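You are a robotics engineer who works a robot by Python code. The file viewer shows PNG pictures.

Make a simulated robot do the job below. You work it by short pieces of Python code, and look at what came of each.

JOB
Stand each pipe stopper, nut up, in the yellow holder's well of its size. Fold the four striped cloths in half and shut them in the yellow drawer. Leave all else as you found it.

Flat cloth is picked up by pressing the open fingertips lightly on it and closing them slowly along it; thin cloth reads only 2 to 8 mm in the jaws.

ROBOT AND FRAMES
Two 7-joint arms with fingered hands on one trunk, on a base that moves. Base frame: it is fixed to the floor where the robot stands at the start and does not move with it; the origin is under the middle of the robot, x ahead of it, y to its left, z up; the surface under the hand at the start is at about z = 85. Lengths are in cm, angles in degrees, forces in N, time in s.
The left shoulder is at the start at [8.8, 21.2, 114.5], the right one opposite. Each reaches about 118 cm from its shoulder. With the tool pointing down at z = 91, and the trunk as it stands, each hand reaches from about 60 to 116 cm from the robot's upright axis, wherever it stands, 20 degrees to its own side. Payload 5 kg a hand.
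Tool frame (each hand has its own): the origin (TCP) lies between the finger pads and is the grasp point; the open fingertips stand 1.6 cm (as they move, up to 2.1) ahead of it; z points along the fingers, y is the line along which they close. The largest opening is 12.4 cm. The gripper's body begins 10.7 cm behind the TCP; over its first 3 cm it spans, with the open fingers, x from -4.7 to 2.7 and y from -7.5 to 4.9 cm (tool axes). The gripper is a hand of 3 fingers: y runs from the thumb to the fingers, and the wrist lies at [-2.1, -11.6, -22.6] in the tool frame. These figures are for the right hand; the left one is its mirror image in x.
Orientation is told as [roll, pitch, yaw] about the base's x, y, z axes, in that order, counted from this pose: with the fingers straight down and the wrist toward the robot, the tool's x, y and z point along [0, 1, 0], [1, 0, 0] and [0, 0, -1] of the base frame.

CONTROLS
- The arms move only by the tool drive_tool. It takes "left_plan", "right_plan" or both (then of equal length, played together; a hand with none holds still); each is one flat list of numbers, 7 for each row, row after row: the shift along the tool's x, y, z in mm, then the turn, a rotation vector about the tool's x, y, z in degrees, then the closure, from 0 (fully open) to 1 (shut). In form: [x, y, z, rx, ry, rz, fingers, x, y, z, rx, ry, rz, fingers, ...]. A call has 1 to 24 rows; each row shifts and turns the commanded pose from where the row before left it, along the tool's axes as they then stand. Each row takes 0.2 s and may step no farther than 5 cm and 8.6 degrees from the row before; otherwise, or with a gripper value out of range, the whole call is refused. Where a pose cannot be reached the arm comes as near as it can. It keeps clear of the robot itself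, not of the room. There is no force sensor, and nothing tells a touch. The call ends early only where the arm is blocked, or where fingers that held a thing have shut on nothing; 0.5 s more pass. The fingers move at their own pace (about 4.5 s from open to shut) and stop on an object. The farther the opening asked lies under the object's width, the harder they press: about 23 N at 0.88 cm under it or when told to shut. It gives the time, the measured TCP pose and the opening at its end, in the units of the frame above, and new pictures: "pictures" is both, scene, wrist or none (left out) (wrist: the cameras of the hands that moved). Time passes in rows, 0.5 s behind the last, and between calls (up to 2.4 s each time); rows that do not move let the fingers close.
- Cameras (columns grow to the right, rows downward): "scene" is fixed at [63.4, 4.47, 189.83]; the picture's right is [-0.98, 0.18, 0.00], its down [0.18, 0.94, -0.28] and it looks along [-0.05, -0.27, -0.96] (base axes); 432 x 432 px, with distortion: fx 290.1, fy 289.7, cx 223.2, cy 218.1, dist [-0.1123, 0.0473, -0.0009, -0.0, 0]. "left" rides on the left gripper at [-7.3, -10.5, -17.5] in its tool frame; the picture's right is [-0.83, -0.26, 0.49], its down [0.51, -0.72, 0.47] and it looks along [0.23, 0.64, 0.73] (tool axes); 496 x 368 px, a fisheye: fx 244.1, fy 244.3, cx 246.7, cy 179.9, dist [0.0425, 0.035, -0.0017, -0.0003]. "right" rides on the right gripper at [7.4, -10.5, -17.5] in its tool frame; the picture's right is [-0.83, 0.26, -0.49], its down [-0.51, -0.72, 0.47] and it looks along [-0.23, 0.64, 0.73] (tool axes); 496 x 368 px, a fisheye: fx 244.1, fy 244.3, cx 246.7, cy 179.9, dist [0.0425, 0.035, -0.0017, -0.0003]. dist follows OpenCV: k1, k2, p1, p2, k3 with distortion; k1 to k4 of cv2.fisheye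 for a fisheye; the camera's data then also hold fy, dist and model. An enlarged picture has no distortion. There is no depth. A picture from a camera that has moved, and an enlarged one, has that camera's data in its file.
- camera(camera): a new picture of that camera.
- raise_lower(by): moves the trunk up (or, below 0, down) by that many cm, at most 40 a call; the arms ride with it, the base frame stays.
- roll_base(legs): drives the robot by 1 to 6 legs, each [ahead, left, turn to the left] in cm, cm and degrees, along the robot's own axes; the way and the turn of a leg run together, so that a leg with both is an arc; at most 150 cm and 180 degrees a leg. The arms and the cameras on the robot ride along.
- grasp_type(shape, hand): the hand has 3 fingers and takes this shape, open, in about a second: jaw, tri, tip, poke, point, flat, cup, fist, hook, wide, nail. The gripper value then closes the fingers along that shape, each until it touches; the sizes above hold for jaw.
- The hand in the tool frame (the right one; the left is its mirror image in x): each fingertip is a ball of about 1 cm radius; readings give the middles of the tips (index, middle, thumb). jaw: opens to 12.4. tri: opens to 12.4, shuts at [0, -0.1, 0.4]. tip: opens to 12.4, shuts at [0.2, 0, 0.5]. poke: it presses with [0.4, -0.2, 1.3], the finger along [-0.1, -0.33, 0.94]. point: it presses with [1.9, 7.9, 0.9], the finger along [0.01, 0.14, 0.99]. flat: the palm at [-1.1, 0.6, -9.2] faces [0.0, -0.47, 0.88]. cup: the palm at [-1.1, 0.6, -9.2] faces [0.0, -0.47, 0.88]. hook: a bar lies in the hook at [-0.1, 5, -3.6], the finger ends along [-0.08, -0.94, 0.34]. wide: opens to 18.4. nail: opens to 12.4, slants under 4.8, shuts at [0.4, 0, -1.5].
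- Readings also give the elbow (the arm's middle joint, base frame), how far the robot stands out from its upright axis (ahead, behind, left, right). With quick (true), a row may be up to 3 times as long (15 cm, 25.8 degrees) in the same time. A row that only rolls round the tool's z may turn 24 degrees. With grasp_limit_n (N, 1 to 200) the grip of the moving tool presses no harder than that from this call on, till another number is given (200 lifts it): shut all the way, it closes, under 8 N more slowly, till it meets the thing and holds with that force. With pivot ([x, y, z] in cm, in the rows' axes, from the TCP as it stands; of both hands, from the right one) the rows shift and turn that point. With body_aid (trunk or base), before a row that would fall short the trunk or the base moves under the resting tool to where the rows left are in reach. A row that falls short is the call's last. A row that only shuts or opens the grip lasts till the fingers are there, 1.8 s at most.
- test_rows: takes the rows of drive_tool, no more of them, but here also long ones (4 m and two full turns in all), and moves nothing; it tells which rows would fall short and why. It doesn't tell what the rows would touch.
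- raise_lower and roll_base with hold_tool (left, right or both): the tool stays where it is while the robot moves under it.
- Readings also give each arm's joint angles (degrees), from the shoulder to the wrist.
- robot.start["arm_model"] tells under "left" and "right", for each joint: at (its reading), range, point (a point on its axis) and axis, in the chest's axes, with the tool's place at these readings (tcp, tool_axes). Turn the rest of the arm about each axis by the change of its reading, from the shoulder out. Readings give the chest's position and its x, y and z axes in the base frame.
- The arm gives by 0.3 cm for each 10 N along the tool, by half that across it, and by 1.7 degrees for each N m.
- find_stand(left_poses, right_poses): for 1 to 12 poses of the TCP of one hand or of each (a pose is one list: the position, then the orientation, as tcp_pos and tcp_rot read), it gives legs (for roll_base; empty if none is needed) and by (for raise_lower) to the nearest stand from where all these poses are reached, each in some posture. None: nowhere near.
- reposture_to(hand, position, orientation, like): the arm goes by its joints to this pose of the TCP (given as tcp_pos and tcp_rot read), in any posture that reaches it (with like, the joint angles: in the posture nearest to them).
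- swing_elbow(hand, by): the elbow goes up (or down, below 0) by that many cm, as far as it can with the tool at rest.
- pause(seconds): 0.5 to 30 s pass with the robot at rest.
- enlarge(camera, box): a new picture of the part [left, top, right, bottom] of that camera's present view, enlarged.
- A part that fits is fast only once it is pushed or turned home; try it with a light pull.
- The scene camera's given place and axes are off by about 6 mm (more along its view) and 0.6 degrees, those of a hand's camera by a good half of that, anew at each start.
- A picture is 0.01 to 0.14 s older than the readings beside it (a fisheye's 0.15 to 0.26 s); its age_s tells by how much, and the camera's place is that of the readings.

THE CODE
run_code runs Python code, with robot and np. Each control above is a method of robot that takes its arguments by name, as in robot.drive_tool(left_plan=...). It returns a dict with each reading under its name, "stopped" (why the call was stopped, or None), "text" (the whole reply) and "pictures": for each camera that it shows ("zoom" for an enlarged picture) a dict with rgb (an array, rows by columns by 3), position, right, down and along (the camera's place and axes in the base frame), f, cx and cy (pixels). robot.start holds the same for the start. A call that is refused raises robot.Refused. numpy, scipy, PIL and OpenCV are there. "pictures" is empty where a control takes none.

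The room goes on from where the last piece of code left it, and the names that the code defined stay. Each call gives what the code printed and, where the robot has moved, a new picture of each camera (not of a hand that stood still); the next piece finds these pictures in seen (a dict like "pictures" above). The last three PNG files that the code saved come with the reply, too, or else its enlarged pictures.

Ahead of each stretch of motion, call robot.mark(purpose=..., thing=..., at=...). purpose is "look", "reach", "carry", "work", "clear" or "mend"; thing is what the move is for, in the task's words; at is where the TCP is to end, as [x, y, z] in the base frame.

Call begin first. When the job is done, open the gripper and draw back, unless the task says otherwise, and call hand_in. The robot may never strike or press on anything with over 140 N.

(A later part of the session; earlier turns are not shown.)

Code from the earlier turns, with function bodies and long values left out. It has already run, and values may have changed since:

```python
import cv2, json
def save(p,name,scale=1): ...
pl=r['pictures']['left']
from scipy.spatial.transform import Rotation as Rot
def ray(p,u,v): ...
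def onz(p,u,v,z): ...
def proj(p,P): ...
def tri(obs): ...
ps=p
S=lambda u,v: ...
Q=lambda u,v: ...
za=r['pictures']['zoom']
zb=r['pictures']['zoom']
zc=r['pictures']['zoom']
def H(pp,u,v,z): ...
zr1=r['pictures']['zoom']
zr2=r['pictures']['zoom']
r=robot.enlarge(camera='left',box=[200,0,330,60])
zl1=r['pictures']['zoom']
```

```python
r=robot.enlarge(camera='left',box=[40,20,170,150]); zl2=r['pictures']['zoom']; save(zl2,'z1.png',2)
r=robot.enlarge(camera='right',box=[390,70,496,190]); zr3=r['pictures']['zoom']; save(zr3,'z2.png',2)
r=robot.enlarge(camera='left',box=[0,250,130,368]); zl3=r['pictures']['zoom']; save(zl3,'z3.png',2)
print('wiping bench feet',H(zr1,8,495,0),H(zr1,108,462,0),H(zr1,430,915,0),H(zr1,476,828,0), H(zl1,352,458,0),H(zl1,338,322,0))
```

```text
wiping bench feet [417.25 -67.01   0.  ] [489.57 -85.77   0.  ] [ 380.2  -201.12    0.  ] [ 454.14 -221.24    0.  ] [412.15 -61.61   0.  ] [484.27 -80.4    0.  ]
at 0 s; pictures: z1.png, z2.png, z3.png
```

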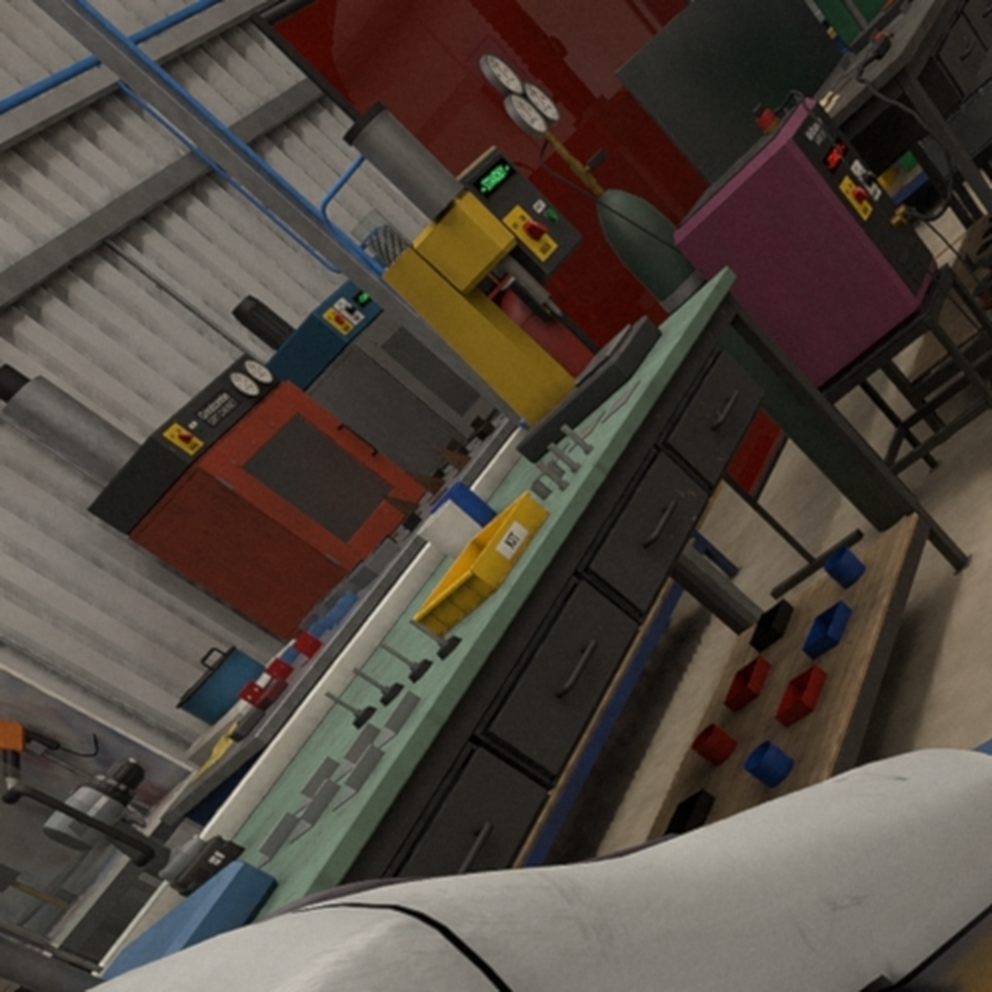

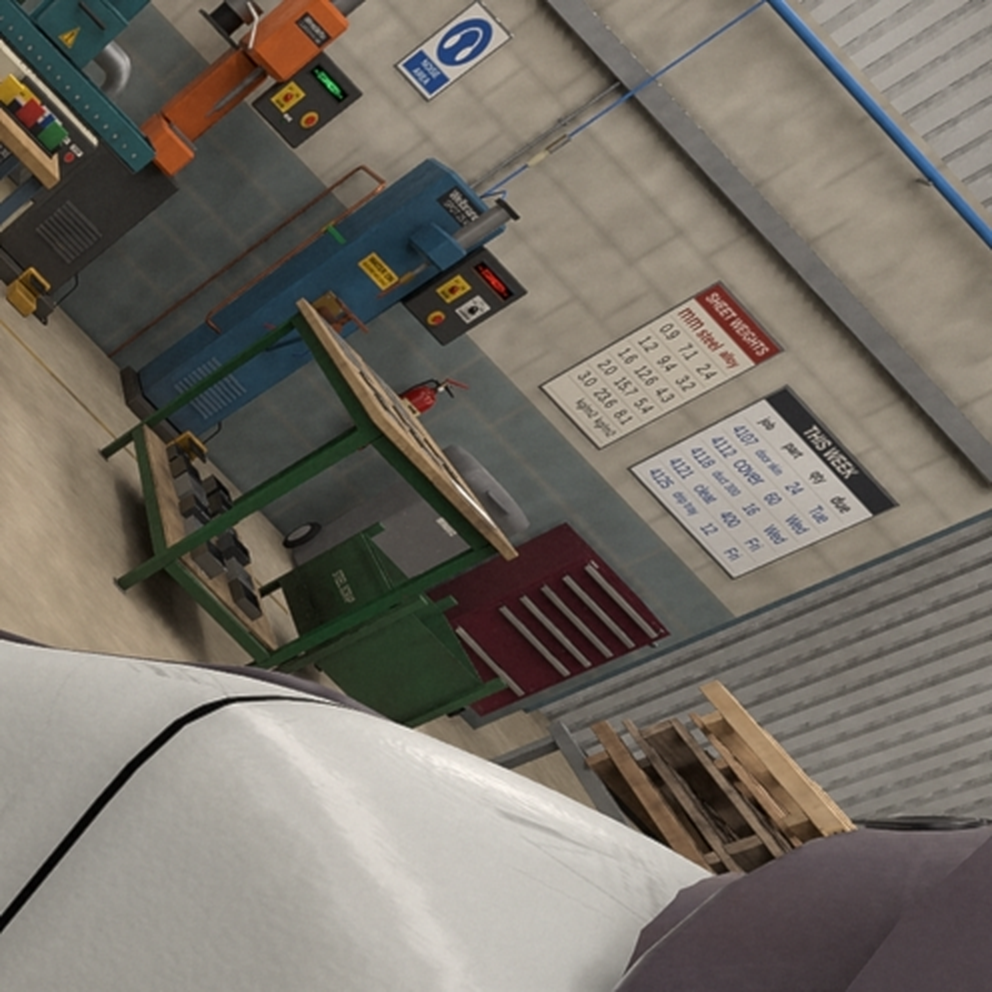

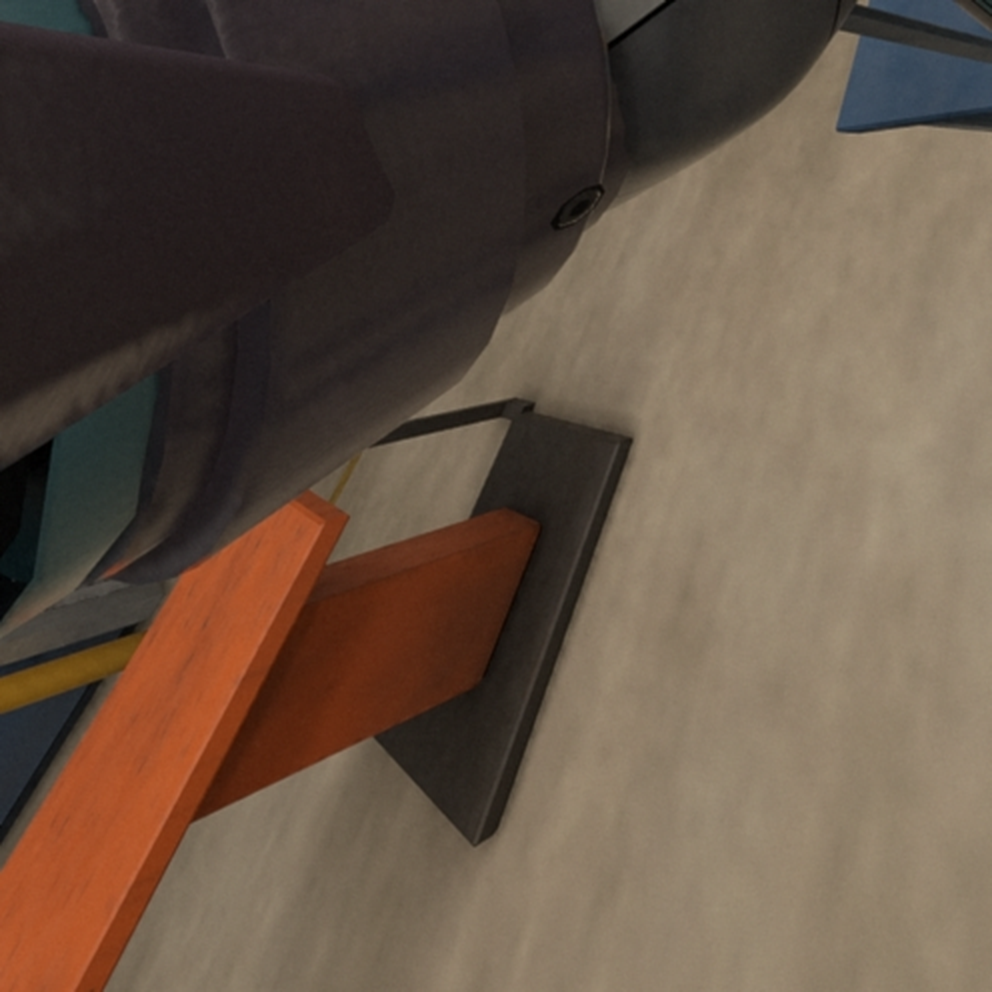

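```python
print('orange base',H(zl3,630,440,0),H(zl3,482,845,0),H(zl3,520,405,0),H(zl3,378,742,3))
print('green bench foot',H(zl2,962,568,0))
print('right green bench feet',H(zr3,120,585,0),H(zr3,106,455,0))
for uv in [(0,0),(431,0),(431,431),(0,431),(0,216),(216,0),(216,431),(431,216)]:
    print(uv,onz(ps,*uv,0))
print('green behind',onz(ps,428,128,0),onz(ps,428,128,20),onz(ps,431,90,80))
r=robot.enlarge(camera='right',box=[0,130,260,368]); zr4=r['pictures']['zoom']; save(zr4,'z1.png',2)
r=robot.enlarge(camera='left',box=[250,170,496,368]); zl4=r['pictures']['zoom']; save(zl4,'z2.png',2)
r=robot.enlarge(camera='left',box=[0,60,130,260]); zl5=r['pictures']['zoom']; save(zl5,'z3.png',2)
```

```text
orange base [ 60.75 232.96   0.  ] [  0.91 251.83  -0.  ] [ 81.79 309.52   0.  ] [ 18.77 314.63   3.  ]
green bench foot [428.33  84.2    0.  ]
right green bench feet [ 496.35 -402.99    0.  ] [ 653.38 -446.76    0.  ]
(0, 0) [ 222.07 -298.96    0.  ]
(431, 0) [-179.38 -224.84    0.  ]
(431, 431) [-44.1  103.33   0.  ]
(0, 431) [208.12  56.54   0.  ]
(0, 216) [211.4 -80.    0. ]
(216, 0) [  21.58 -257.91    0.  ]
(216, 431) [81.35 78.13  0.  ]
(431, 216) [-93.33 -23.55   0.  ]
green behind [-120.01  -92.79    0.  ] [-100.69  -82.54   20.  ] [-52.97 -71.7   80.  ]
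at 0 s; pictures: z1.png, z2.png, z3.png
```

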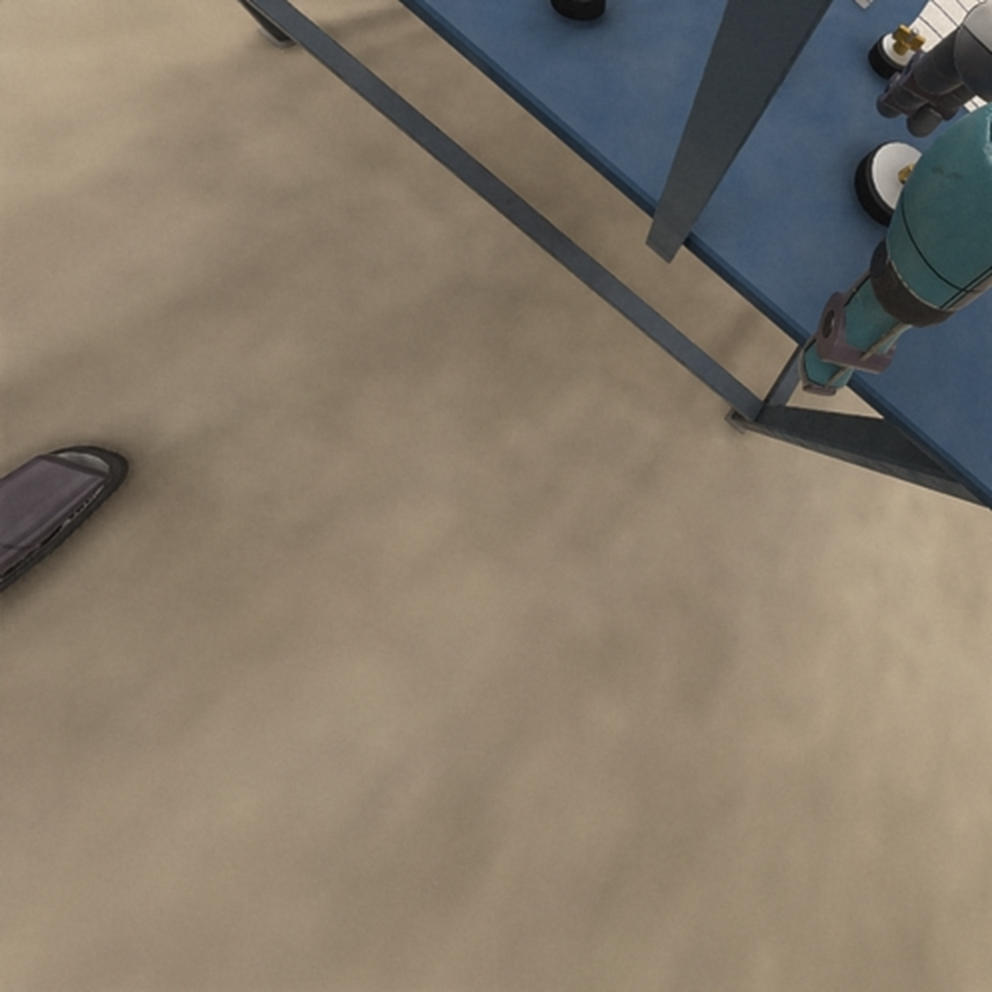

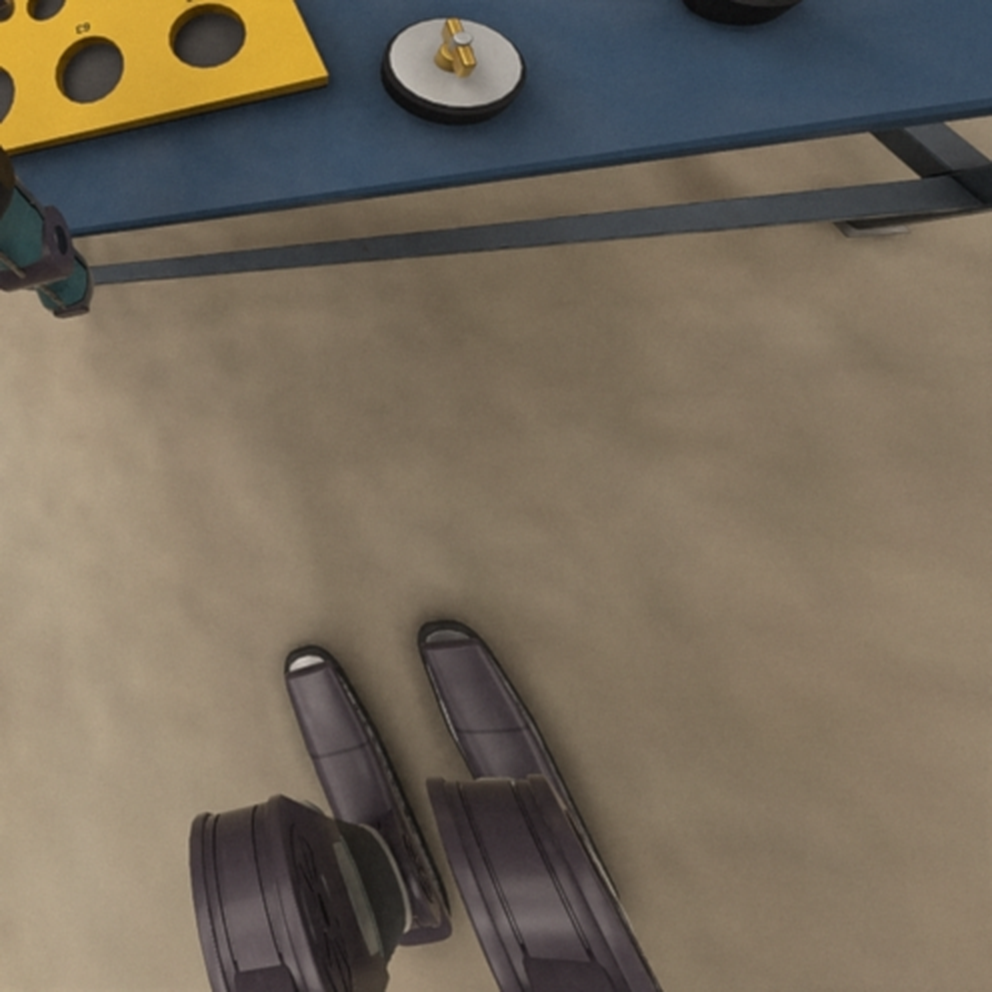

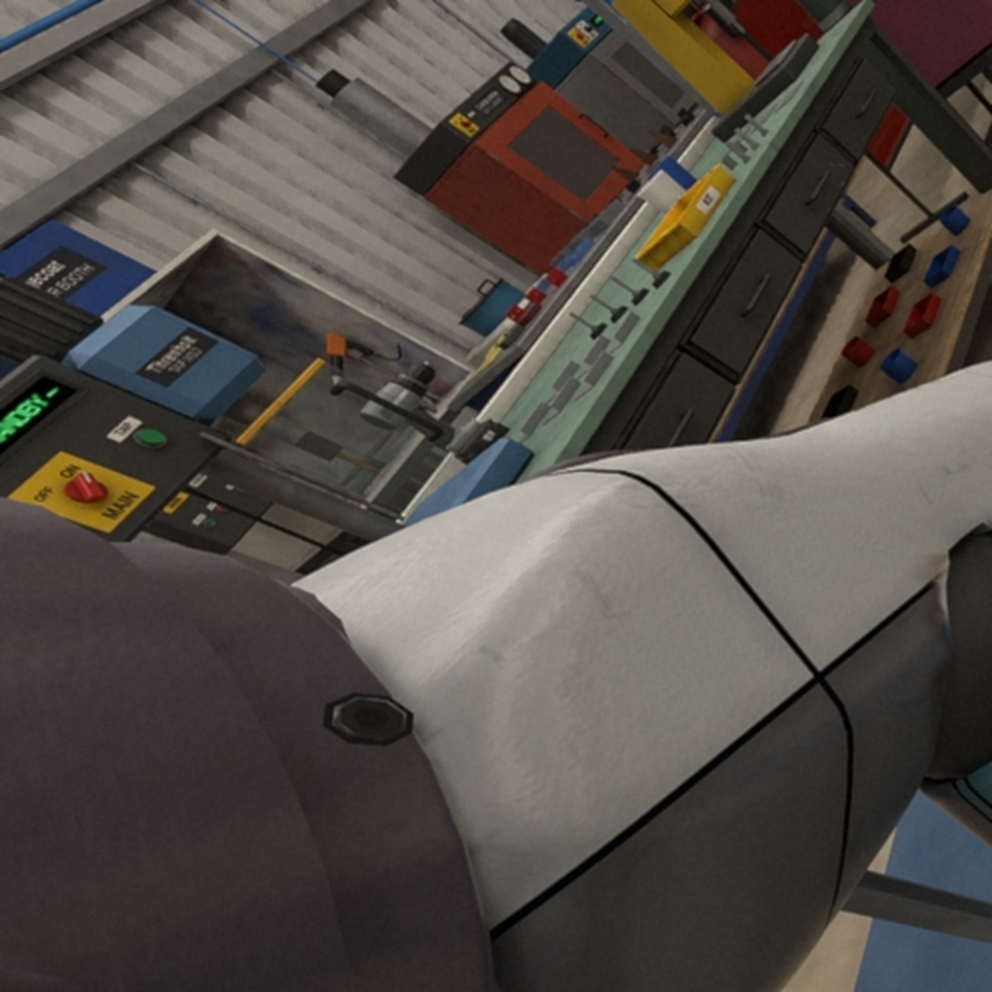

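```python
from scipy.optimize import least_squares
AM=robot.start['arm_model']
R0=np.array([[0,1,0],[1,0,0],[0,0,-1.]]).T
def rpy2R(r): return Rot.from_euler('xyz',r,degrees=True).as_matrix()@R0
def R2rpy(R): return Rot.from_matrix(R@R0.T).as_euler('xyz',degrees=True)
def fk_chest(h,q):
    m=AM[h]; T=np.eye(4); pts=[]
    for i in range(7):
        a=np.array(m['axis'][i]);a=a/np.linalg.norm(a);pt=np.array(m['point'][i])
        pts.append(T[:3,:3]@pt+T[:3,3])
        Rr=Rot.from_rotvec(a*np.radians(q[i]-m['at'][i])).as_matrix()
        Ti=np.eye(4);Ti[:3,:3]=Rr;Ti[:3,3]=pt-Rr@pt
        T=T@Ti
    return T[:3,:3]@np.array(m['tcp'])+T[:3,3], T[:3,:3]@np.array(m['tool_axes']).T, np.array(pts)
def fk(h,q,cp,ca):
    p_,R_,pts=fk_chest(h,q); A=np.array(ca).T; cp=np.array(cp)
    return A@p_+cp, A@R_, pts@A.T+cp
def ik(h,P,R,cp,ca,q0,w=0.002):
    lo,hi=np.array(AM[h]['range']).T
    def f(q):
        p_,R_,_=fk(h,q,cp,ca)
        return np.r_[p_-P,Rot.from_matrix(R_@R.T).as_rotvec()*30,w*(q-q0)]
    s=least_squares(f,np.clip(q0,lo+1,hi-1),bounds=(lo,hi))
    return s.x,np.linalg.norm(s.fun[:6]),fk(h,s.x,cp,ca)[2]
st=robot.start
for h in ('left','right'):
    p_,R_,pts=fk(h,st[h+'_joint angles'],st['chest position'],st['chest axes']);print(p_,R2rpy(R_));print(pts)
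up=np.eye(3)
for h,s in (('left',1),('right',-1)):
    for q in ([0,0,0,2,0,0,0],[0,10,0,90,0,0,0],[0,10,0,90,90,0,0],[0,10,0,90,-90,0,0]):
        p_,R_,pts=fk(h,q,[0,0,137],up);print(h,q,p_,R2rpy(R_),pts[3],pts[5])
rng=np.random.default_rng(0)
for h,s in (('left',1),('right',-1)):
  for P in ([50,22*s,108],[75,15*s,90]):
    print(h,P)
    for q0 in ([10,20,0,90,90,-60,0],[10,20,0,90,-90,60,0],[10,20,0,90,0,60,0],[10,20,0,90,0,-60,0],[10,20,0,90,90,60,0],[10,20,0,90,-90,-60,0],st[h+'_joint angles']):
        q,e,pts=ik(h,np.array(P),rpy2R([0,0,0]),[0,0,137],up,np.array(q0,float));print('  ',q.round(0),round(e,2),pts[3])
```

```text
[ 59.23 -11.59 102.54] [0.29 0.13 0.18]
[[  8.82  12.81 114.54]
 [  8.82  21.19 114.54]
 [ 21.96  26.12 117.54]
 [ 53.78  34.27 124.98]
 [ 54.15  19.71 125.61]
 [ 47.7   -9.61 125.13]
 [ 51.    -9.58 120.73]]
[ 45.81 -67.98  95.8 ] [-0.16 -0.05 -0.14]
[[  8.83 -12.78 114.54]
 [  8.83 -21.15 114.54]
 [  5.68 -31.45 124.03]
 [  0.94 -57.52 144.81]
 [ 11.86 -63.71 137.4 ]
 [ 34.2  -70.01 118.35]
 [ 37.52 -70.04 113.96]]
left [0, 0, 0, 2, 0, 0, 0] [ 0.06 19.05 19.78] [ 0.01 35.01  0.01] [ 5.58 21.17 89.16] [ 3.52 21.18 44.9 ]
left [0, 10, 0, 90, 0, 0, 0] [74.72 28.76 81.7 ] [ 16.32 -51.85 -12.97] [ 5.58 29.48 89.89] [49.73 30.11 86.34]
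left [0, 10, 0, 90, 90, 0, 0] [74.72 25.47 87.68] [-83.93  -7.96  52.57] [ 5.58 29.48 89.89] [49.73 30.11 86.34]
left [0, 10, 0, 90, -90, 0, 0] [74.72 34.74 85.  ] [ 96.05   7.97 -52.58] [ 5.58 29.48 89.89] [49.73 30.1  86.35]
right [0, 0, 0, 2, 0, 0, 0] [  0.09 -19.04  19.78] [-0.01 34.99 -0.01] [  5.59 -21.17  89.16] [  3.55 -21.17  44.9 ]
right [0, 10, 0, 90, 0, 0, 0] [ 74.73 -28.76  81.72] [-16.34 -51.87  12.97] [  5.59 -29.48  89.88] [ 49.75 -30.11  86.35]
right [0, 10, 0, 90, 90, 0, 0] [ 74.73 -25.48  87.69] [ 83.94  -7.97 -52.58] [  5.59 -29.48  89.88] [ 49.75 -30.11  86.35]
right [0, 10, 0, 90, -90, 0, 0] [ 74.73 -34.73  85.  ] [-96.06   7.97  52.58] [  5.59 -29.48  89.88] [ 49.75 -30.1   86.35]
left [50, 22, 108]
   [  17.   35.  -12.  142.   29. -109.   37.] 0.0 [ 16.85  48.22 100.26]
   [  15.   21.   -5.  142.   19. -115.   22.] 0.0 [16.66 38.22 94.62]
   [  20.   43.  -18.  142.   33. -104.   44.] 0.0 [ 17.2   52.9  104.39]
   [  15.   21.   -5.  142.   19. -115.   22.] 0.0 [16.67 38.23 94.63]
   [-33. 147.  -6. 141. 164.  33. -19.] 7.86 [ 26.95  47.55 168.35]
   [  15.   21.   -5.  142.   19. -115.   22.] 0.0 [16.66 38.22 94.62]
   [ 107.   67. -120.  142.   45.  -69.   85.] 0.0 [ 22.83  64.16 141.4 ]
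left [75, 15, 90]
   [ 27.  18. -24.  97.  12. -81.  25.] 0.0 [25.66 34.79 97.55]
   [ 25. -23.  18.  97. -18. -78. -20.] 0.0 [23.82  3.51 98.09]
   [ 23.   3.  -8.  97.   1. -82.   9.] 0.0 [23.59 23.48 94.22]
   [ 22.   3.  -7.  97.   1. -83.   8.] 0.0 [23.53 22.89 94.16]
   [ 31.  25. -33.  97.  18. -78.  34.] 0.0 [ 27.28  39.89 100.77]
   [ 23. -15.  10.  97. -12. -81. -11.] 0.0 [23.23  9.32 95.64]
   [  88.   39. -118.   97.   41.  -50.   86.] 0.0 [ 41.11  48.8  134.07]
right [50, -22, 108]
   [  17.   35.  -12.  142.   29. -109.   37.] 0.0 [ 16.86 -48.21 100.26]
   [  15.   21.   -5.  142.   19. -115.   22.] 0.0 [ 16.67 -38.23  94.63]
   [  20.   43.  -18.  142.   33. -104.   44.] 0.0 [ 17.2  -52.89 104.37]
   [  15.   21.   -5.  142.   19. -115.   22.] 0.0 [ 16.67 -38.24  94.63]
   [-33. 147.  -6. 141. 164.  33. -19.] 7.86 [ 26.95 -47.56 168.35]
   [  15.   21.   -5.  142.   19. -115.   22.] 0.0 [ 16.67 -38.23  94.63]
   [-36. 147.  11. 142.  31. -41. 127.] 0.0 [ 28.88 -46.65 167.49]
right [75, -15, 90]
   [ 27.  18. -24.  97.  12. -81.  25.] 0.0 [ 25.66 -34.79  97.55]
   [ 25. -23.  18.  97. -18. -78. -20.] 0.0 [23.82 -3.51 98.09]
   [ 23.   3.  -8.  97.   1. -82.   9.] 0.0 [ 23.59 -23.47  94.22]
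   [ 22.   3.  -7.  97.   1. -83.   8.] 0.0 [ 23.53 -22.88  94.16]
   [ 31.  25. -33.  97.  18. -78.  34.] 0.0 [ 27.28 -39.88 100.77]
   [ 23. -15.  10.  97. -12. -81. -11.] 0.0 [23.23 -9.32 95.64]
   [  22.    3.    1.   96. -164.   80.  172.] 7.51 [ 22.99 -23.54  93.93]
at 0 s; pictures: none, as the robot has not moved
```

```python
def show(r):
    for k in ('stopped','time_s','left_tcp_pos','left_tcp_rot','left_finger_gap','left_joint angles','left_elbow','right_tcp_pos','right_tcp_rot','right_finger_gap','right_joint angles','right_elbow','robot x, y, heading','trunk travel left (down, up)','stands out','chest position'):
        if k in r: print(k,r[k],end=' | ')
    print()
robot.mark(purpose='clear',thing='sign over the table',at=[31,-11.6,102.5])
r=robot.roll_base(legs=[[-28,0,0]]); show(r)
robot.mark(purpose='clear',thing='sign over the table',at=[31,-11.6,122.5])
r=robot.raise_lower(by=20); show(r); print(r['chest axes']); last=r
```

```text
stopped None | time_s 2.6 | left_tcp_pos [31.0, -11.73, 102.51] | left_tcp_rot [0.3, 0.2, 0.1] | left_finger_gap 12.38 | left_joint angles [136.1, 20.1, -87.8, 122.4, 67.7, -97.0, 100.5] | left_elbow [25.61, 34.2, 124.99] | right_tcp_pos [17.44, -68.02, 95.76] | right_tcp_rot [-0.1, -0.1, -0.2] | right_finger_gap 12.38 | right_joint angles [51.5, 134.2, -55.8, 115.7, -23.4, 17.1, 135.7] | right_elbow [-27.49, -57.49, 144.8] | robot x, y, heading [-28.25, 0.11, -0.1] | trunk travel left (down, up) [-33.7, 22.6] | stands out [69.0, 29.0, 42.0, 78.0] | chest position [-21.07, 0.01, 115.63] | 
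stopped None | time_s 5.6 | left_tcp_pos [31.08, -11.71, 122.33] | left_tcp_rot [0.2, 0.4, -0.1] | left_finger_gap 12.38 | left_joint angles [94.7, 17.2, -69.3, 115.2, 51.5, -109.9, 82.8] | left_elbow [20.81, 32.0, 130.0] | right_tcp_pos [17.53, -68.06, 115.65] | right_tcp_rot [0.0, 0.0, -0.2] | right_finger_gap 12.38 | right_joint angles [13.1, 136.7, -46.9, 110.8, 13.9, 15.3, 106.6] | right_elbow [-23.4, -55.9, 168.4] | robot x, y, heading [-28.25, 0.1, -0.1] | trunk travel left (down, up) [-53.7, 2.6] | stands out [69.0, 26.0, 40.0, 77.0] | chest position [-27.43, -0.02, 135.86] | 
[[0.9743, -0.0021, -0.2251], [0.0022, 1.0, 0.0002], [0.2251, -0.0007, 0.9743]]
at 6 s; pictures: scene, right, left
```

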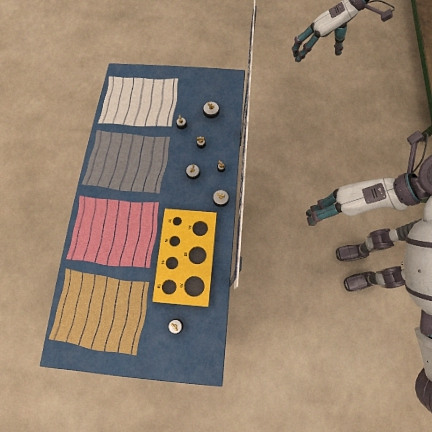

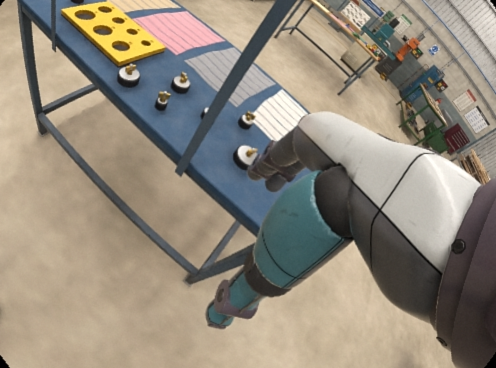

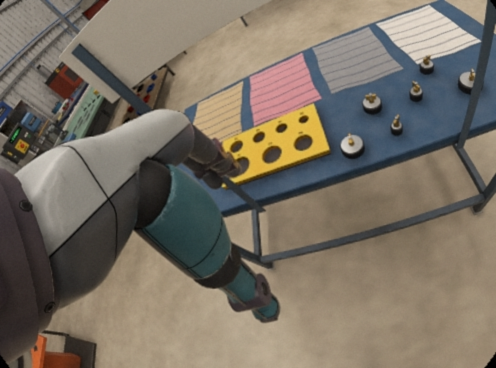

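```python
seen1=dict(seen)
r=robot.enlarge(camera='scene',box=[312,0,432,150]); zg=r['pictures']['zoom']; save(zg,'z1.png',2)
r=robot.enlarge(camera='left',box=[100,0,300,100]); zl=r['pictures']['zoom']; save(zl,'z2.png',2)
r=robot.enlarge(camera='right',box=[0,0,260,300]); zr=r['pictures']['zoom']; save(zr,'z3.png',2)
```

```text
at 6 s; pictures: z1.png, z2.png, z3.png
```

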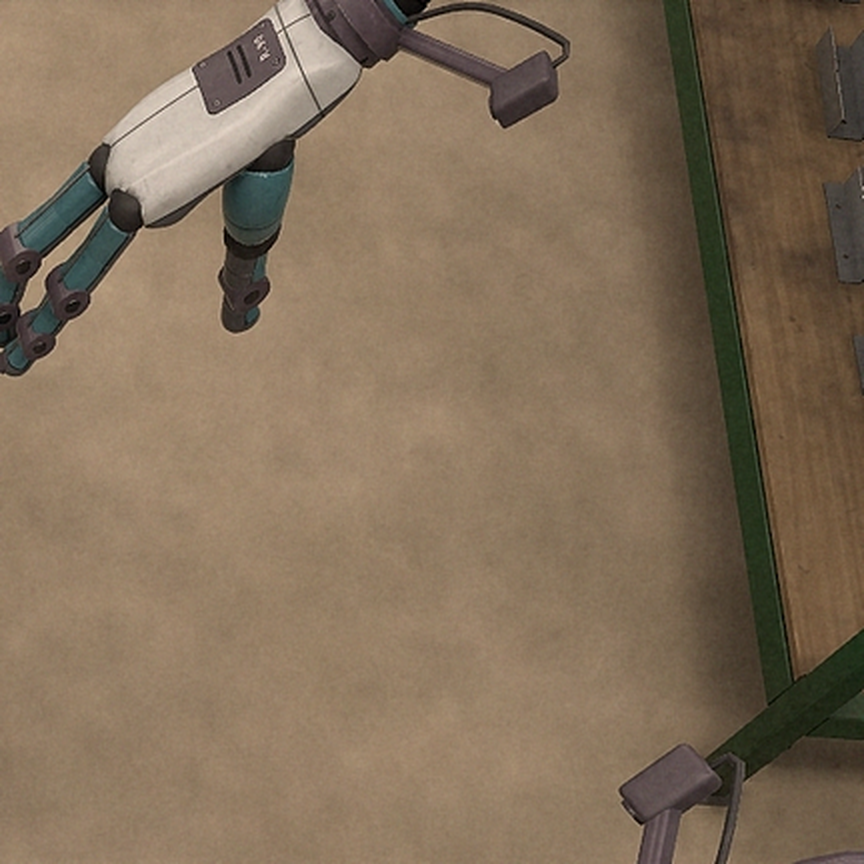

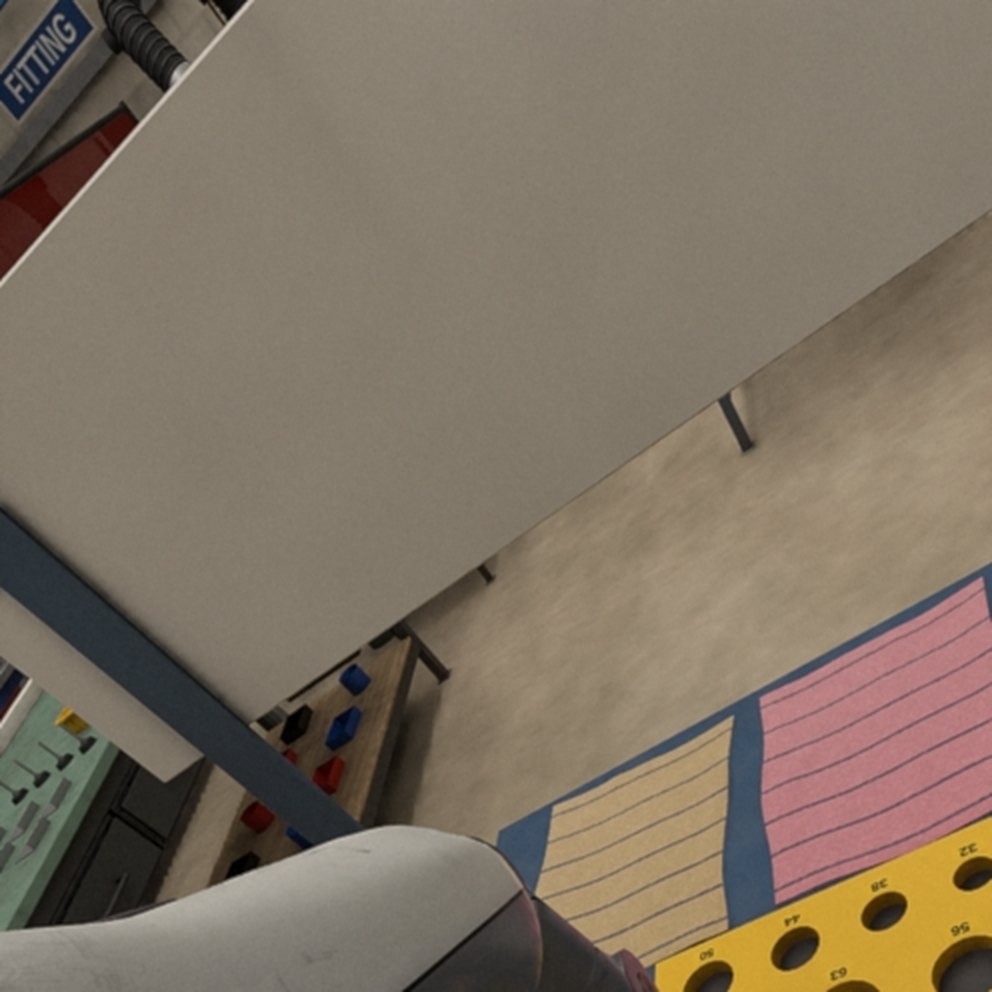

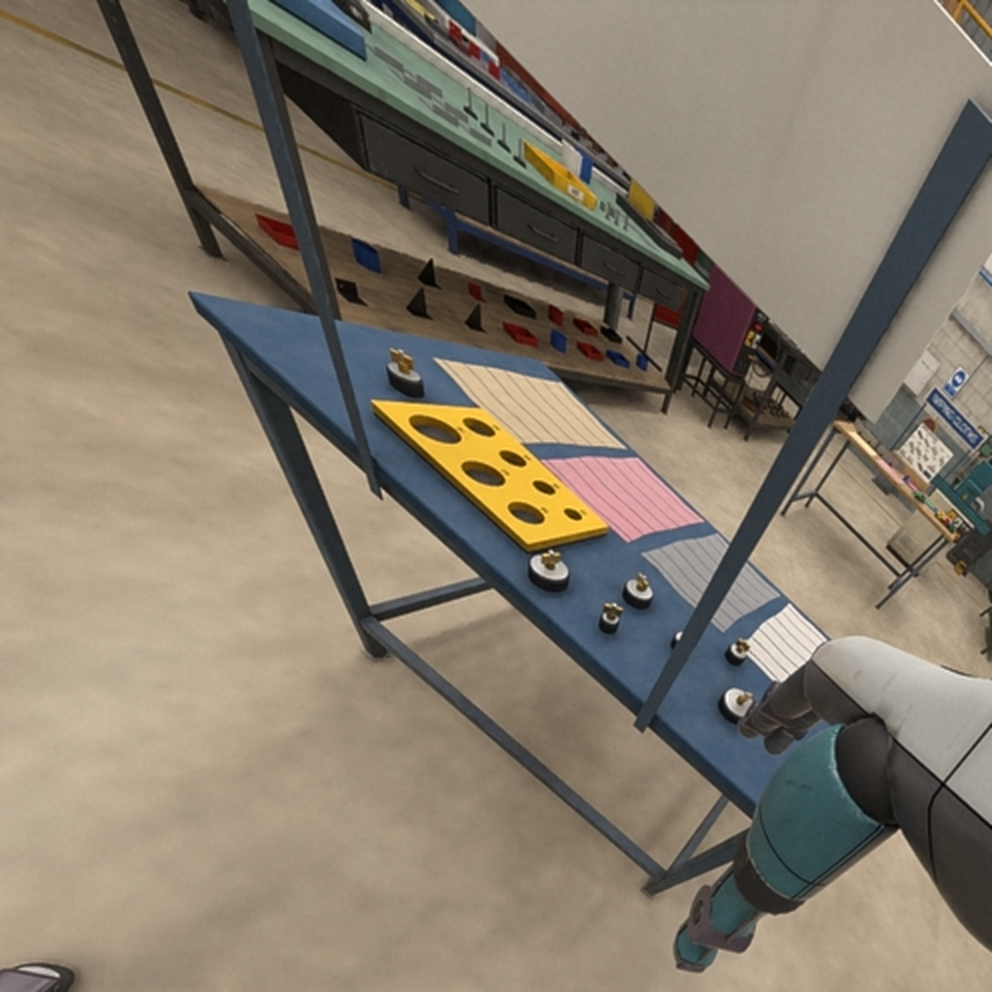

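```python
nT=np.array([np.cos(np.radians(-14.9)),np.sin(np.radians(-14.9)),0]); tT=np.array([-nT[1],nT[0],0])
def NT(P): P=np.array(P,float); return np.stack([P@nT,P@tT,P[...,2]],-1)
print('bench behind',NT(H(zg,765,700,20)),NT(H(zg,665,0,20)),NT(H(zg,715,790,0)))
print('green bench left leg',NT(H(zr,213,255,0)),NT(H(zr,665,410,0)))
cp,ca=last['chest position'],last['chest axes']
tgt={}
for h,s in (('left',1),('right',-1)):
    P=np.array([-28.25+60,22*s,103]);R=rpy2R([0,-30,0])
    q,e,pts=ik(h,P,R,cp,ca,np.array([5,14,-10,115,5,-60,10.]));print(h,q.round(0),e,pts[3]);tgt[h]=(P,q)
    q0=np.array(last[h+'_joint angles'])
    for a in np.linspace(0,1,9):
        p_,R_,pts=fk(h,q0+(q-q0)*a,cp,ca);print('  ',NT(p_),NT(pts[5]),NT(pts[3]))
```

```text
bench behind [ -79.09 -110.01   20.  ] [ -80.2  -232.17   20.  ] [ -86.52 -110.01   -0.  ]
green bench left leg [146.87 268.62   0.  ] [408.91 196.74   0.  ]
left [ 12.  14.  -2. 137.   3. -68.  13.] 0.0001995537464645778 [-22.94  32.89  88.97]
   [ 33.02  -3.35 122.25] [ 21.49  -4.3  144.91] [ 12.04  36.31 129.92]
   [ 32.98  -5.63 120.9 ] [ 20.73  -1.94 142.89] [ 10.52  35.83 122.1 ]
   [ 33.35  -6.01 120.05] [ 20.06   1.28 140.48] [  7.68  35.07 114.63]
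   [ 34.05  -4.32 119.08] [ 19.23   5.14 137.48] [  3.61  34.04 107.75]
   [ 34.72  -0.54 117.48] [ 17.96   9.42 133.84] [ -1.61  32.77 101.67]
   [ 34.77   5.16 114.9 ] [ 15.96  13.87 129.66] [-7.84 31.27 96.59]
   [ 33.53  12.41 111.33] [ 13.    18.25 125.18] [-14.89  29.6   92.68]
   [ 30.41  20.7  107.14] [  8.97  22.35 120.75] [-22.56  27.78  90.1 ]
   [ 25.03  29.42 103.  ] [  3.89  26.01 116.75] [-30.62  25.88  88.97]
right [ 12.  14.  -3. 137.   3. -68.  13.] 0.00020011031549357168 [-22.92 -32.83  88.94]
   [ 34.38 -61.25 115.64] [ 23.73 -66.27 138.19] [ -8.05 -60.01 168.42]
   [ 36.52 -52.96 105.79] [ 24.89 -60.8  127.02] [ -5.86 -67.04 158.29]
   [ 38.02 -43.29  99.45] [ 24.96 -53.42 118.78] [ -4.5  -71.31 146.63]
   [ 39.07 -33.68  96.57] [ 24.24 -45.33 113.65] [ -4.03 -72.54 134.23]
   [ 39.74 -25.4   96.53] [ 23.02 -37.59 111.34] [ -4.48 -70.67 121.92]
   [ 40.02 -19.26  98.29] [ 21.53 -30.97 111.27] [ -5.8  -65.82 110.55]
   [ 39.73 -15.5  100.61] [ 19.89 -25.92 112.66] [ -7.9  -58.35 100.85]
   [ 38.61 -13.73 102.4 ] [ 18.16 -22.55 114.71] [-10.6  -48.73  93.49]
   [ 36.34 -13.1  103.  ] [ 16.3  -20.63 116.75] [-13.71 -37.62  88.94]
at 6 s; pictures: none, as the robot has not moved
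```

```python
for h in ('left','right'):
    P,q=tgt[h]
    robot.mark(purpose='clear',thing='arms in for the walk round the table',at=list(P))
    r=robot.reposture_to(hand=h,position=list(P),orientation=[0,-30,0],like=list(q)); show(r)
last=r
```

```text
stopped None | time_s 10.3 | left_tcp_pos [31.82, 21.97, 103.0] | left_tcp_rot [-0.1, -30.0, 0.1] | left_finger_gap 12.38 | left_joint angles [25.3, 52.8, -31.4, 136.6, -1.9, -67.4, 59.8] | left_elbow [-15.99, 58.1, 106.51] | right_tcp_pos [17.43, -68.02, 115.77] | right_tcp_rot [0.0, -0.1, -0.2] | right_finger_gap 12.38 | right_joint angles [12.8, 136.6, -46.7, 110.7, 13.9, 15.2, 106.6] | right_elbow [-23.4, -55.88, 168.49] | robot x, y, heading [-28.26, 0.11, -0.1] | trunk travel left (down, up) [-53.7, 2.6] | stands out [68.0, 26.0, 67.0, 77.0] | chest position [-27.67, 0.02, 135.94] | 
stopped None | time_s 15.9 | left_tcp_pos [31.72, 22.02, 103.01] | left_tcp_rot [-0.1, -30.0, 0.2] | left_finger_gap 12.38 | left_joint angles [25.3, 52.8, -31.3, 136.7, -1.9, -67.4, 59.8] | left_elbow [-16.0, 58.21, 106.5] | right_tcp_pos [31.72, -21.98, 102.99] | right_tcp_rot [0.1, -30.2, -0.2] | right_finger_gap 12.38 | right_joint angles [25.3, 52.5, -31.5, 136.6, -2.1, -67.3, 59.6] | right_elbow [-16.21, -58.01, 106.29] | robot x, y, heading [-28.26, 0.11, -0.1] | trunk travel left (down, up) [-53.7, 2.6] | stands out [68.0, 26.0, 67.0, 67.0] | chest position [-27.67, 0.03, 135.92] |
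at 16 s; pictures: scene, right, left
```

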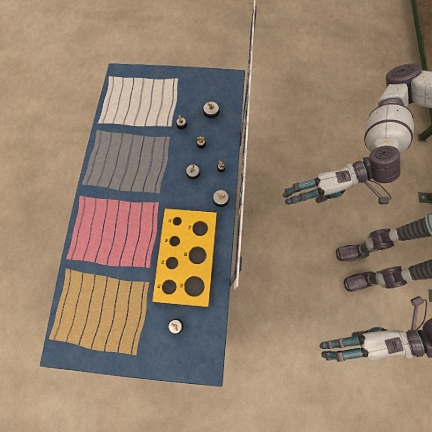

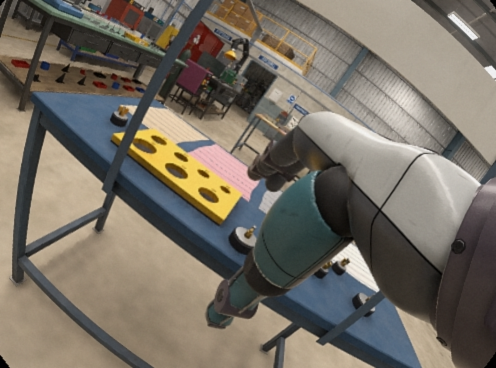

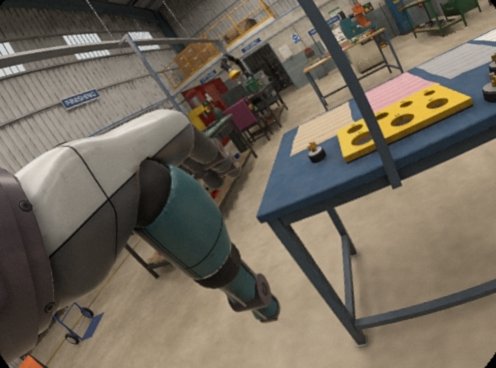

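```python
seen2=dict(seen)
def upright(p,yaw,pitch,f=500,W=1000,Hh=700):
    # re-project a picture into an upright pinhole view
    a=np.array([np.cos(np.radians(pitch))*np.cos(np.radians(yaw)),np.cos(np.radians(pitch))*np.sin(np.radians(yaw)),np.sin(np.radians(pitch))])
    rt=np.cross(a,[0,0,1]);rt/=np.linalg.norm(rt);dn=np.cross(a,rt)
    uu,vv=np.meshgrid(np.arange(W),np.arange(Hh))
    D=((uu-W/2)/f)[...,None]*rt+((vv-Hh/2)/f)[...,None]*dn+a
    uv=proj(p,D.reshape(-1,3)+p['position']).reshape(Hh,W,2).astype(np.float32)
    if p.get('model') is None: uv[(D@p['along'])<=0]=-100
    out=cv2.remap(p['rgb'],uv[...,0],uv[...,1],cv2.INTER_CUBIC)
    return dict(rgb=out,position=np.array(p['position']),right=rt,down=dn,along=a,f=f,cx=W/2,cy=Hh/2)
def zoomat(cam,P,half,p=None):
    if p is None: p=robot.camera(camera=cam)['pictures'][cam]
    u,v=proj(p,P)[0]; Hh,W=p['rgb'].shape[:2]
    b=[max(0,u-half),max(0,v-half),min(W,u+half),min(Hh,v+half)]
    return robot.enlarge(camera=cam,box=[int(round(x)) for x in b])['pictures']['zoom']
r=robot.enlarge(camera='left',box=[250,130,496,368]); z=r['pictures']['zoom']; save(z,'z1.png',2)
r=robot.enlarge(camera='right',box=[0,0,200,130]); z=r['pictures']['zoom']; save(z,'z2.png',2)
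r=robot.enlarge(camera='left',box=[340,0,496,90]); z=r['pictures']['zoom']; save(z,'z3.png',2)
```

```text
at 16 s; pictures: z1.png, z2.png, z3.png
```

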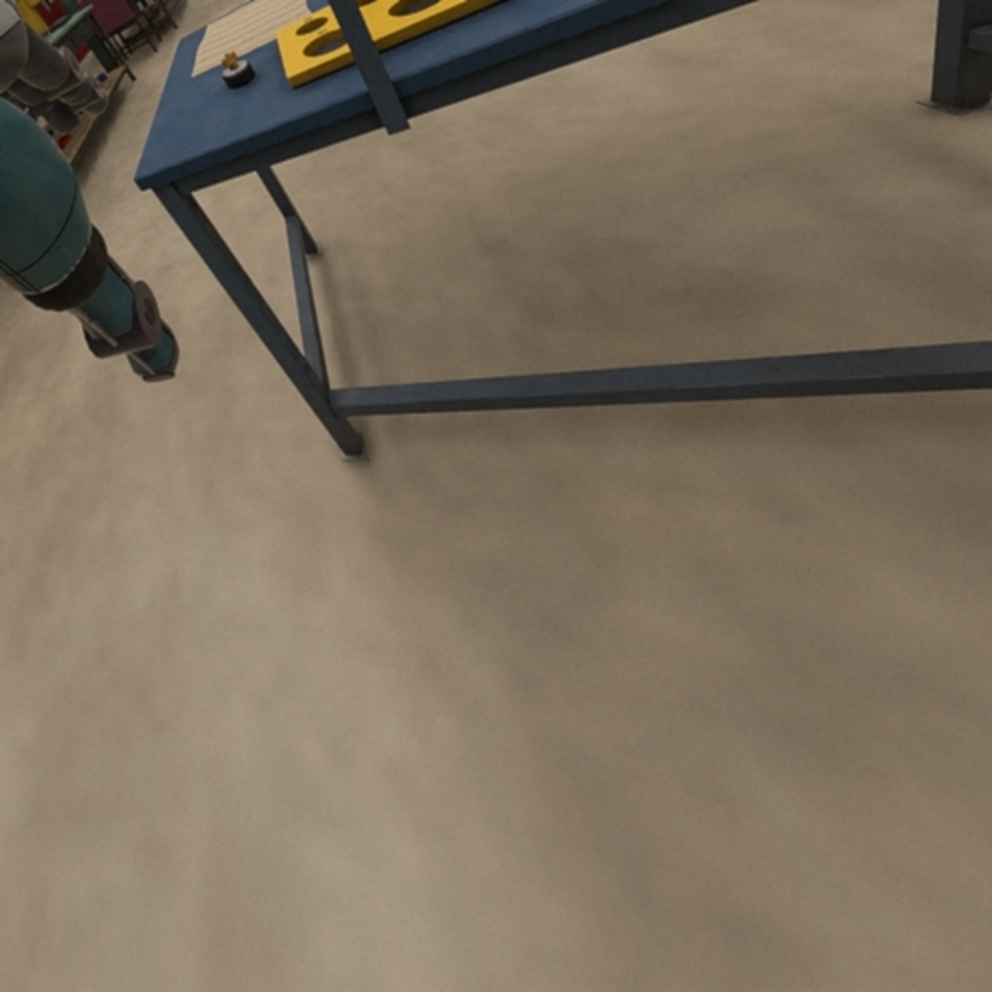

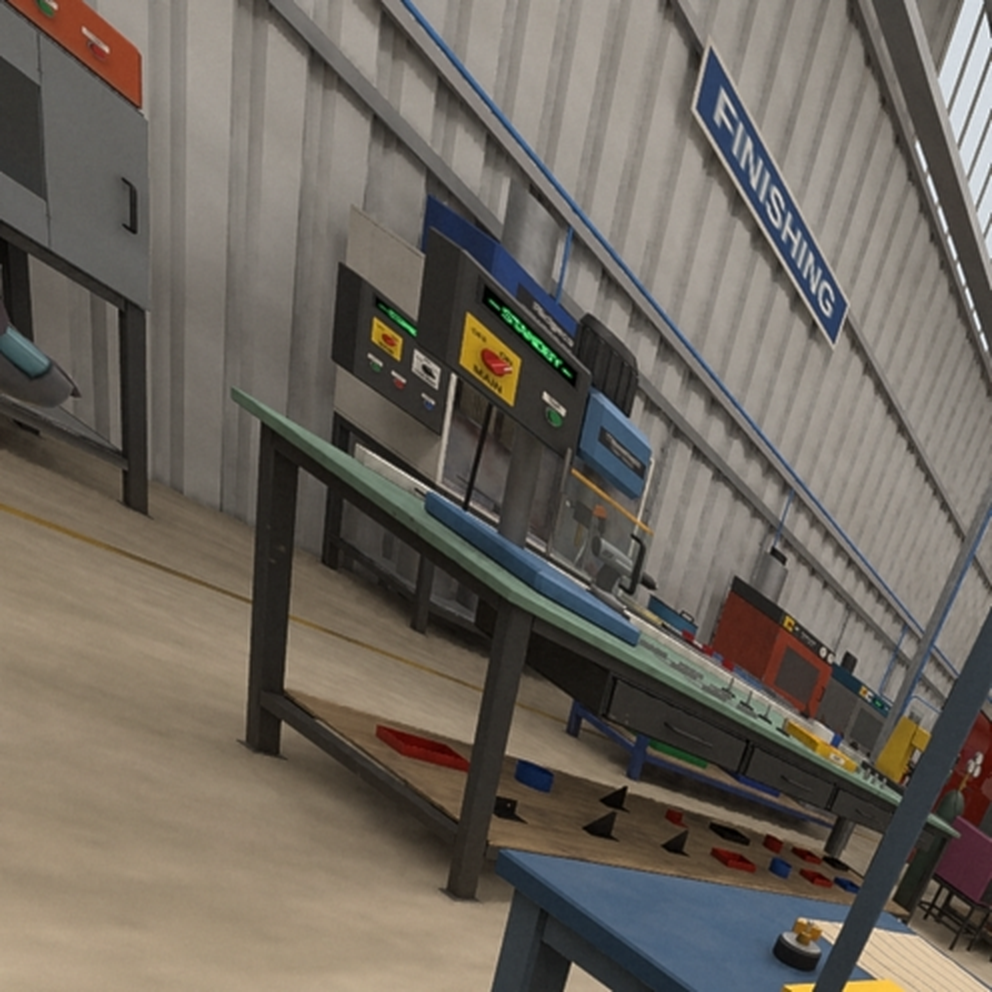

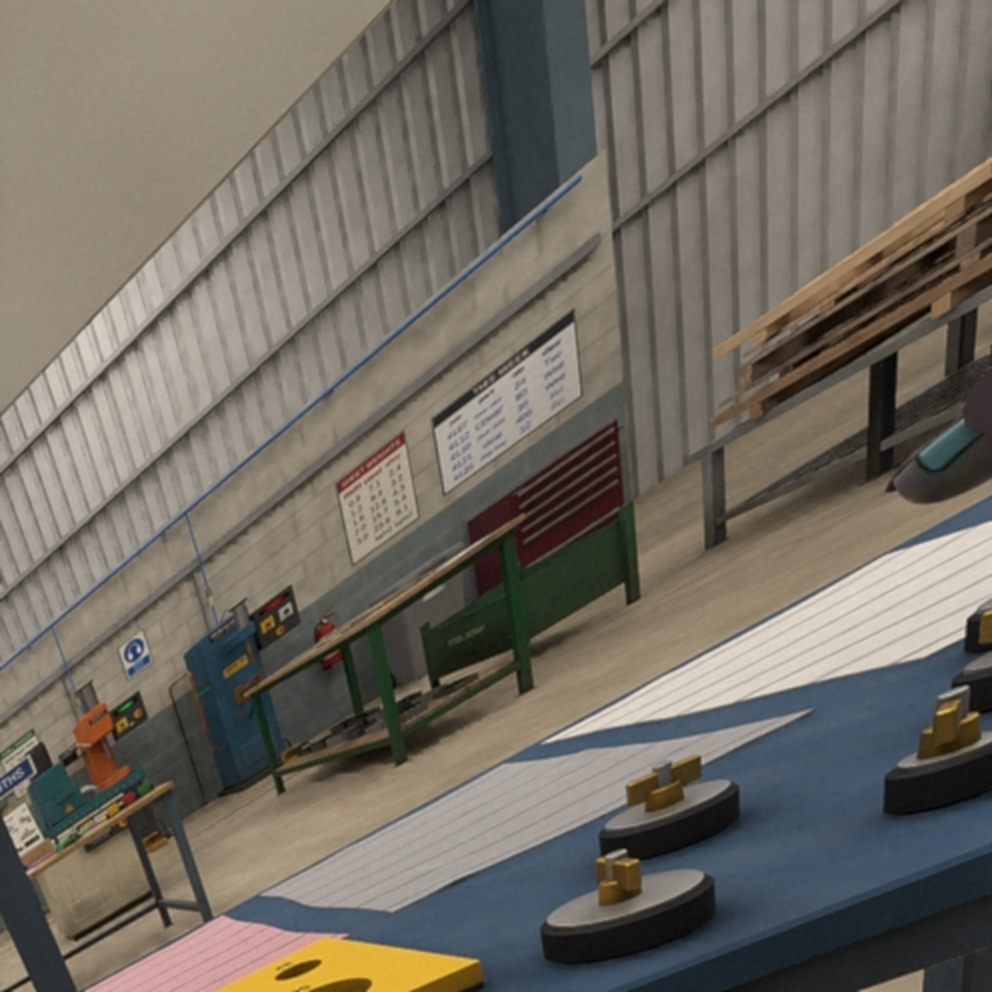

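```python
robot.mark(purpose='clear',thing='elbows in for the aisle',at=[31.7,22,103])
for h in ('left','right'):
    r=robot.swing_elbow(hand=h,by=-16)
show(r); last=r
def arc_end(x,y,th,leg):
    a,l,t=leg; t=np.radians(t); th0=np.radians(th)
    if abs(t)<1e-6: dx,dy=a,l
    else:
        s,c=np.sin(t)/t,(1-np.cos(t))/t; dx=a*s-l*c; dy=a*c+l*s
    return x+dx*np.cos(th0)-dy*np.sin(th0), y+dx*np.sin(th0)+dy*np.cos(th0), th+np.degrees(t)
def leg_to(cur,goal):
    x,y,th=cur; t=np.radians((goal[2]-th+180)%360-180); th0=np.radians(th)
    d=np.array([goal[0]-x,goal[1]-y]); dx=d@[np.cos(th0),np.sin(th0)]; dy=d@[-np.sin(th0),np.cos(th0)]
    if abs(t)<1e-6: return [float(dx),float(dy),0.]
    s,c=np.sin(t)/t,(1-np.cos(t))/t
    a,l=np.linalg.solve([[s,-c],[c,s]],[dx,dy]); return [float(a),float(l),float(np.degrees(t))]
def XY(n,t): return (nT*n+tT*t)[:2]
def sweep(cur,legs,box=(68,26,45,45)):
    for leg in legs:
        for a in np.linspace(0.2,1,5):
            x,y,th=arc_end(*cur,np.array(leg)*a); c,s=np.cos(np.radians(th)),np.sin(np.radians(th))
            cs=np.array([[box[0],30],[box[0],-30],[10,box[2]],[10,-box[3]],[-box[1],20],[-box[1],-20]])@np.array([[c,s],[-s,c]])+[x,y]
            q=NT(np.c_[cs,np.zeros(6)])[:,:2]; print(NT([x,y,0])[:2],round(th),'n',q[:,0].min().round(),q[:,0].max().round(),'t',q[:,1].min().round(),q[:,1].max().round())
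        cur=arc_end(*cur,leg)
cur=last['robot x, y, heading']
leg=leg_to(cur,[*XY(-12,-60),-104.9]);print(leg);sweep(cur,[leg])
```

```text
stopped None | time_s 20.2 | left_tcp_pos [31.77, 21.95, 102.98] | left_tcp_rot [-0.2, -30.1, 0.1] | left_finger_gap 12.38 | left_joint angles [12.3, 22.6, -6.7, 136.7, 2.2, -67.3, 22.8] | left_elbow [-22.52, 39.2, 91.11] | right_tcp_pos [31.74, -21.99, 102.92] | right_tcp_rot [0.3, -30.0, -0.2] | right_finger_gap 12.38 | right_joint angles [12.1, 18.6, -4.9, 136.6, 2.8, -67.6, 18.2] | right_elbow [-22.82, -36.1, 90.0] | robot x, y, heading [-28.26, 0.11, -0.1] | trunk travel left (down, up) [-53.7, 2.6] | stands out [68.0, 26.0, 47.0, 44.0] | chest position [-27.62, -0.04, 135.89] | 
[51.24250771582982, -37.522098871271275, -104.80000000000001]
[-16.61 -13.83] -21 n -45.0 54.0 t -60.0 30.0
[ -8.99 -23.9 ] -42 n -41.0 65.0 t -82.0 12.0
[ -5.46 -36.03] -63 n -38.0 62.0 t -107.0 -3.0
[ -6.52 -48.62] -84 n -45.0 46.0 t -123.0 -17.0
[-12. -60.] -105 n -57.0 33.0 t -128.0 -34.0
at 20 s; pictures: scene
```

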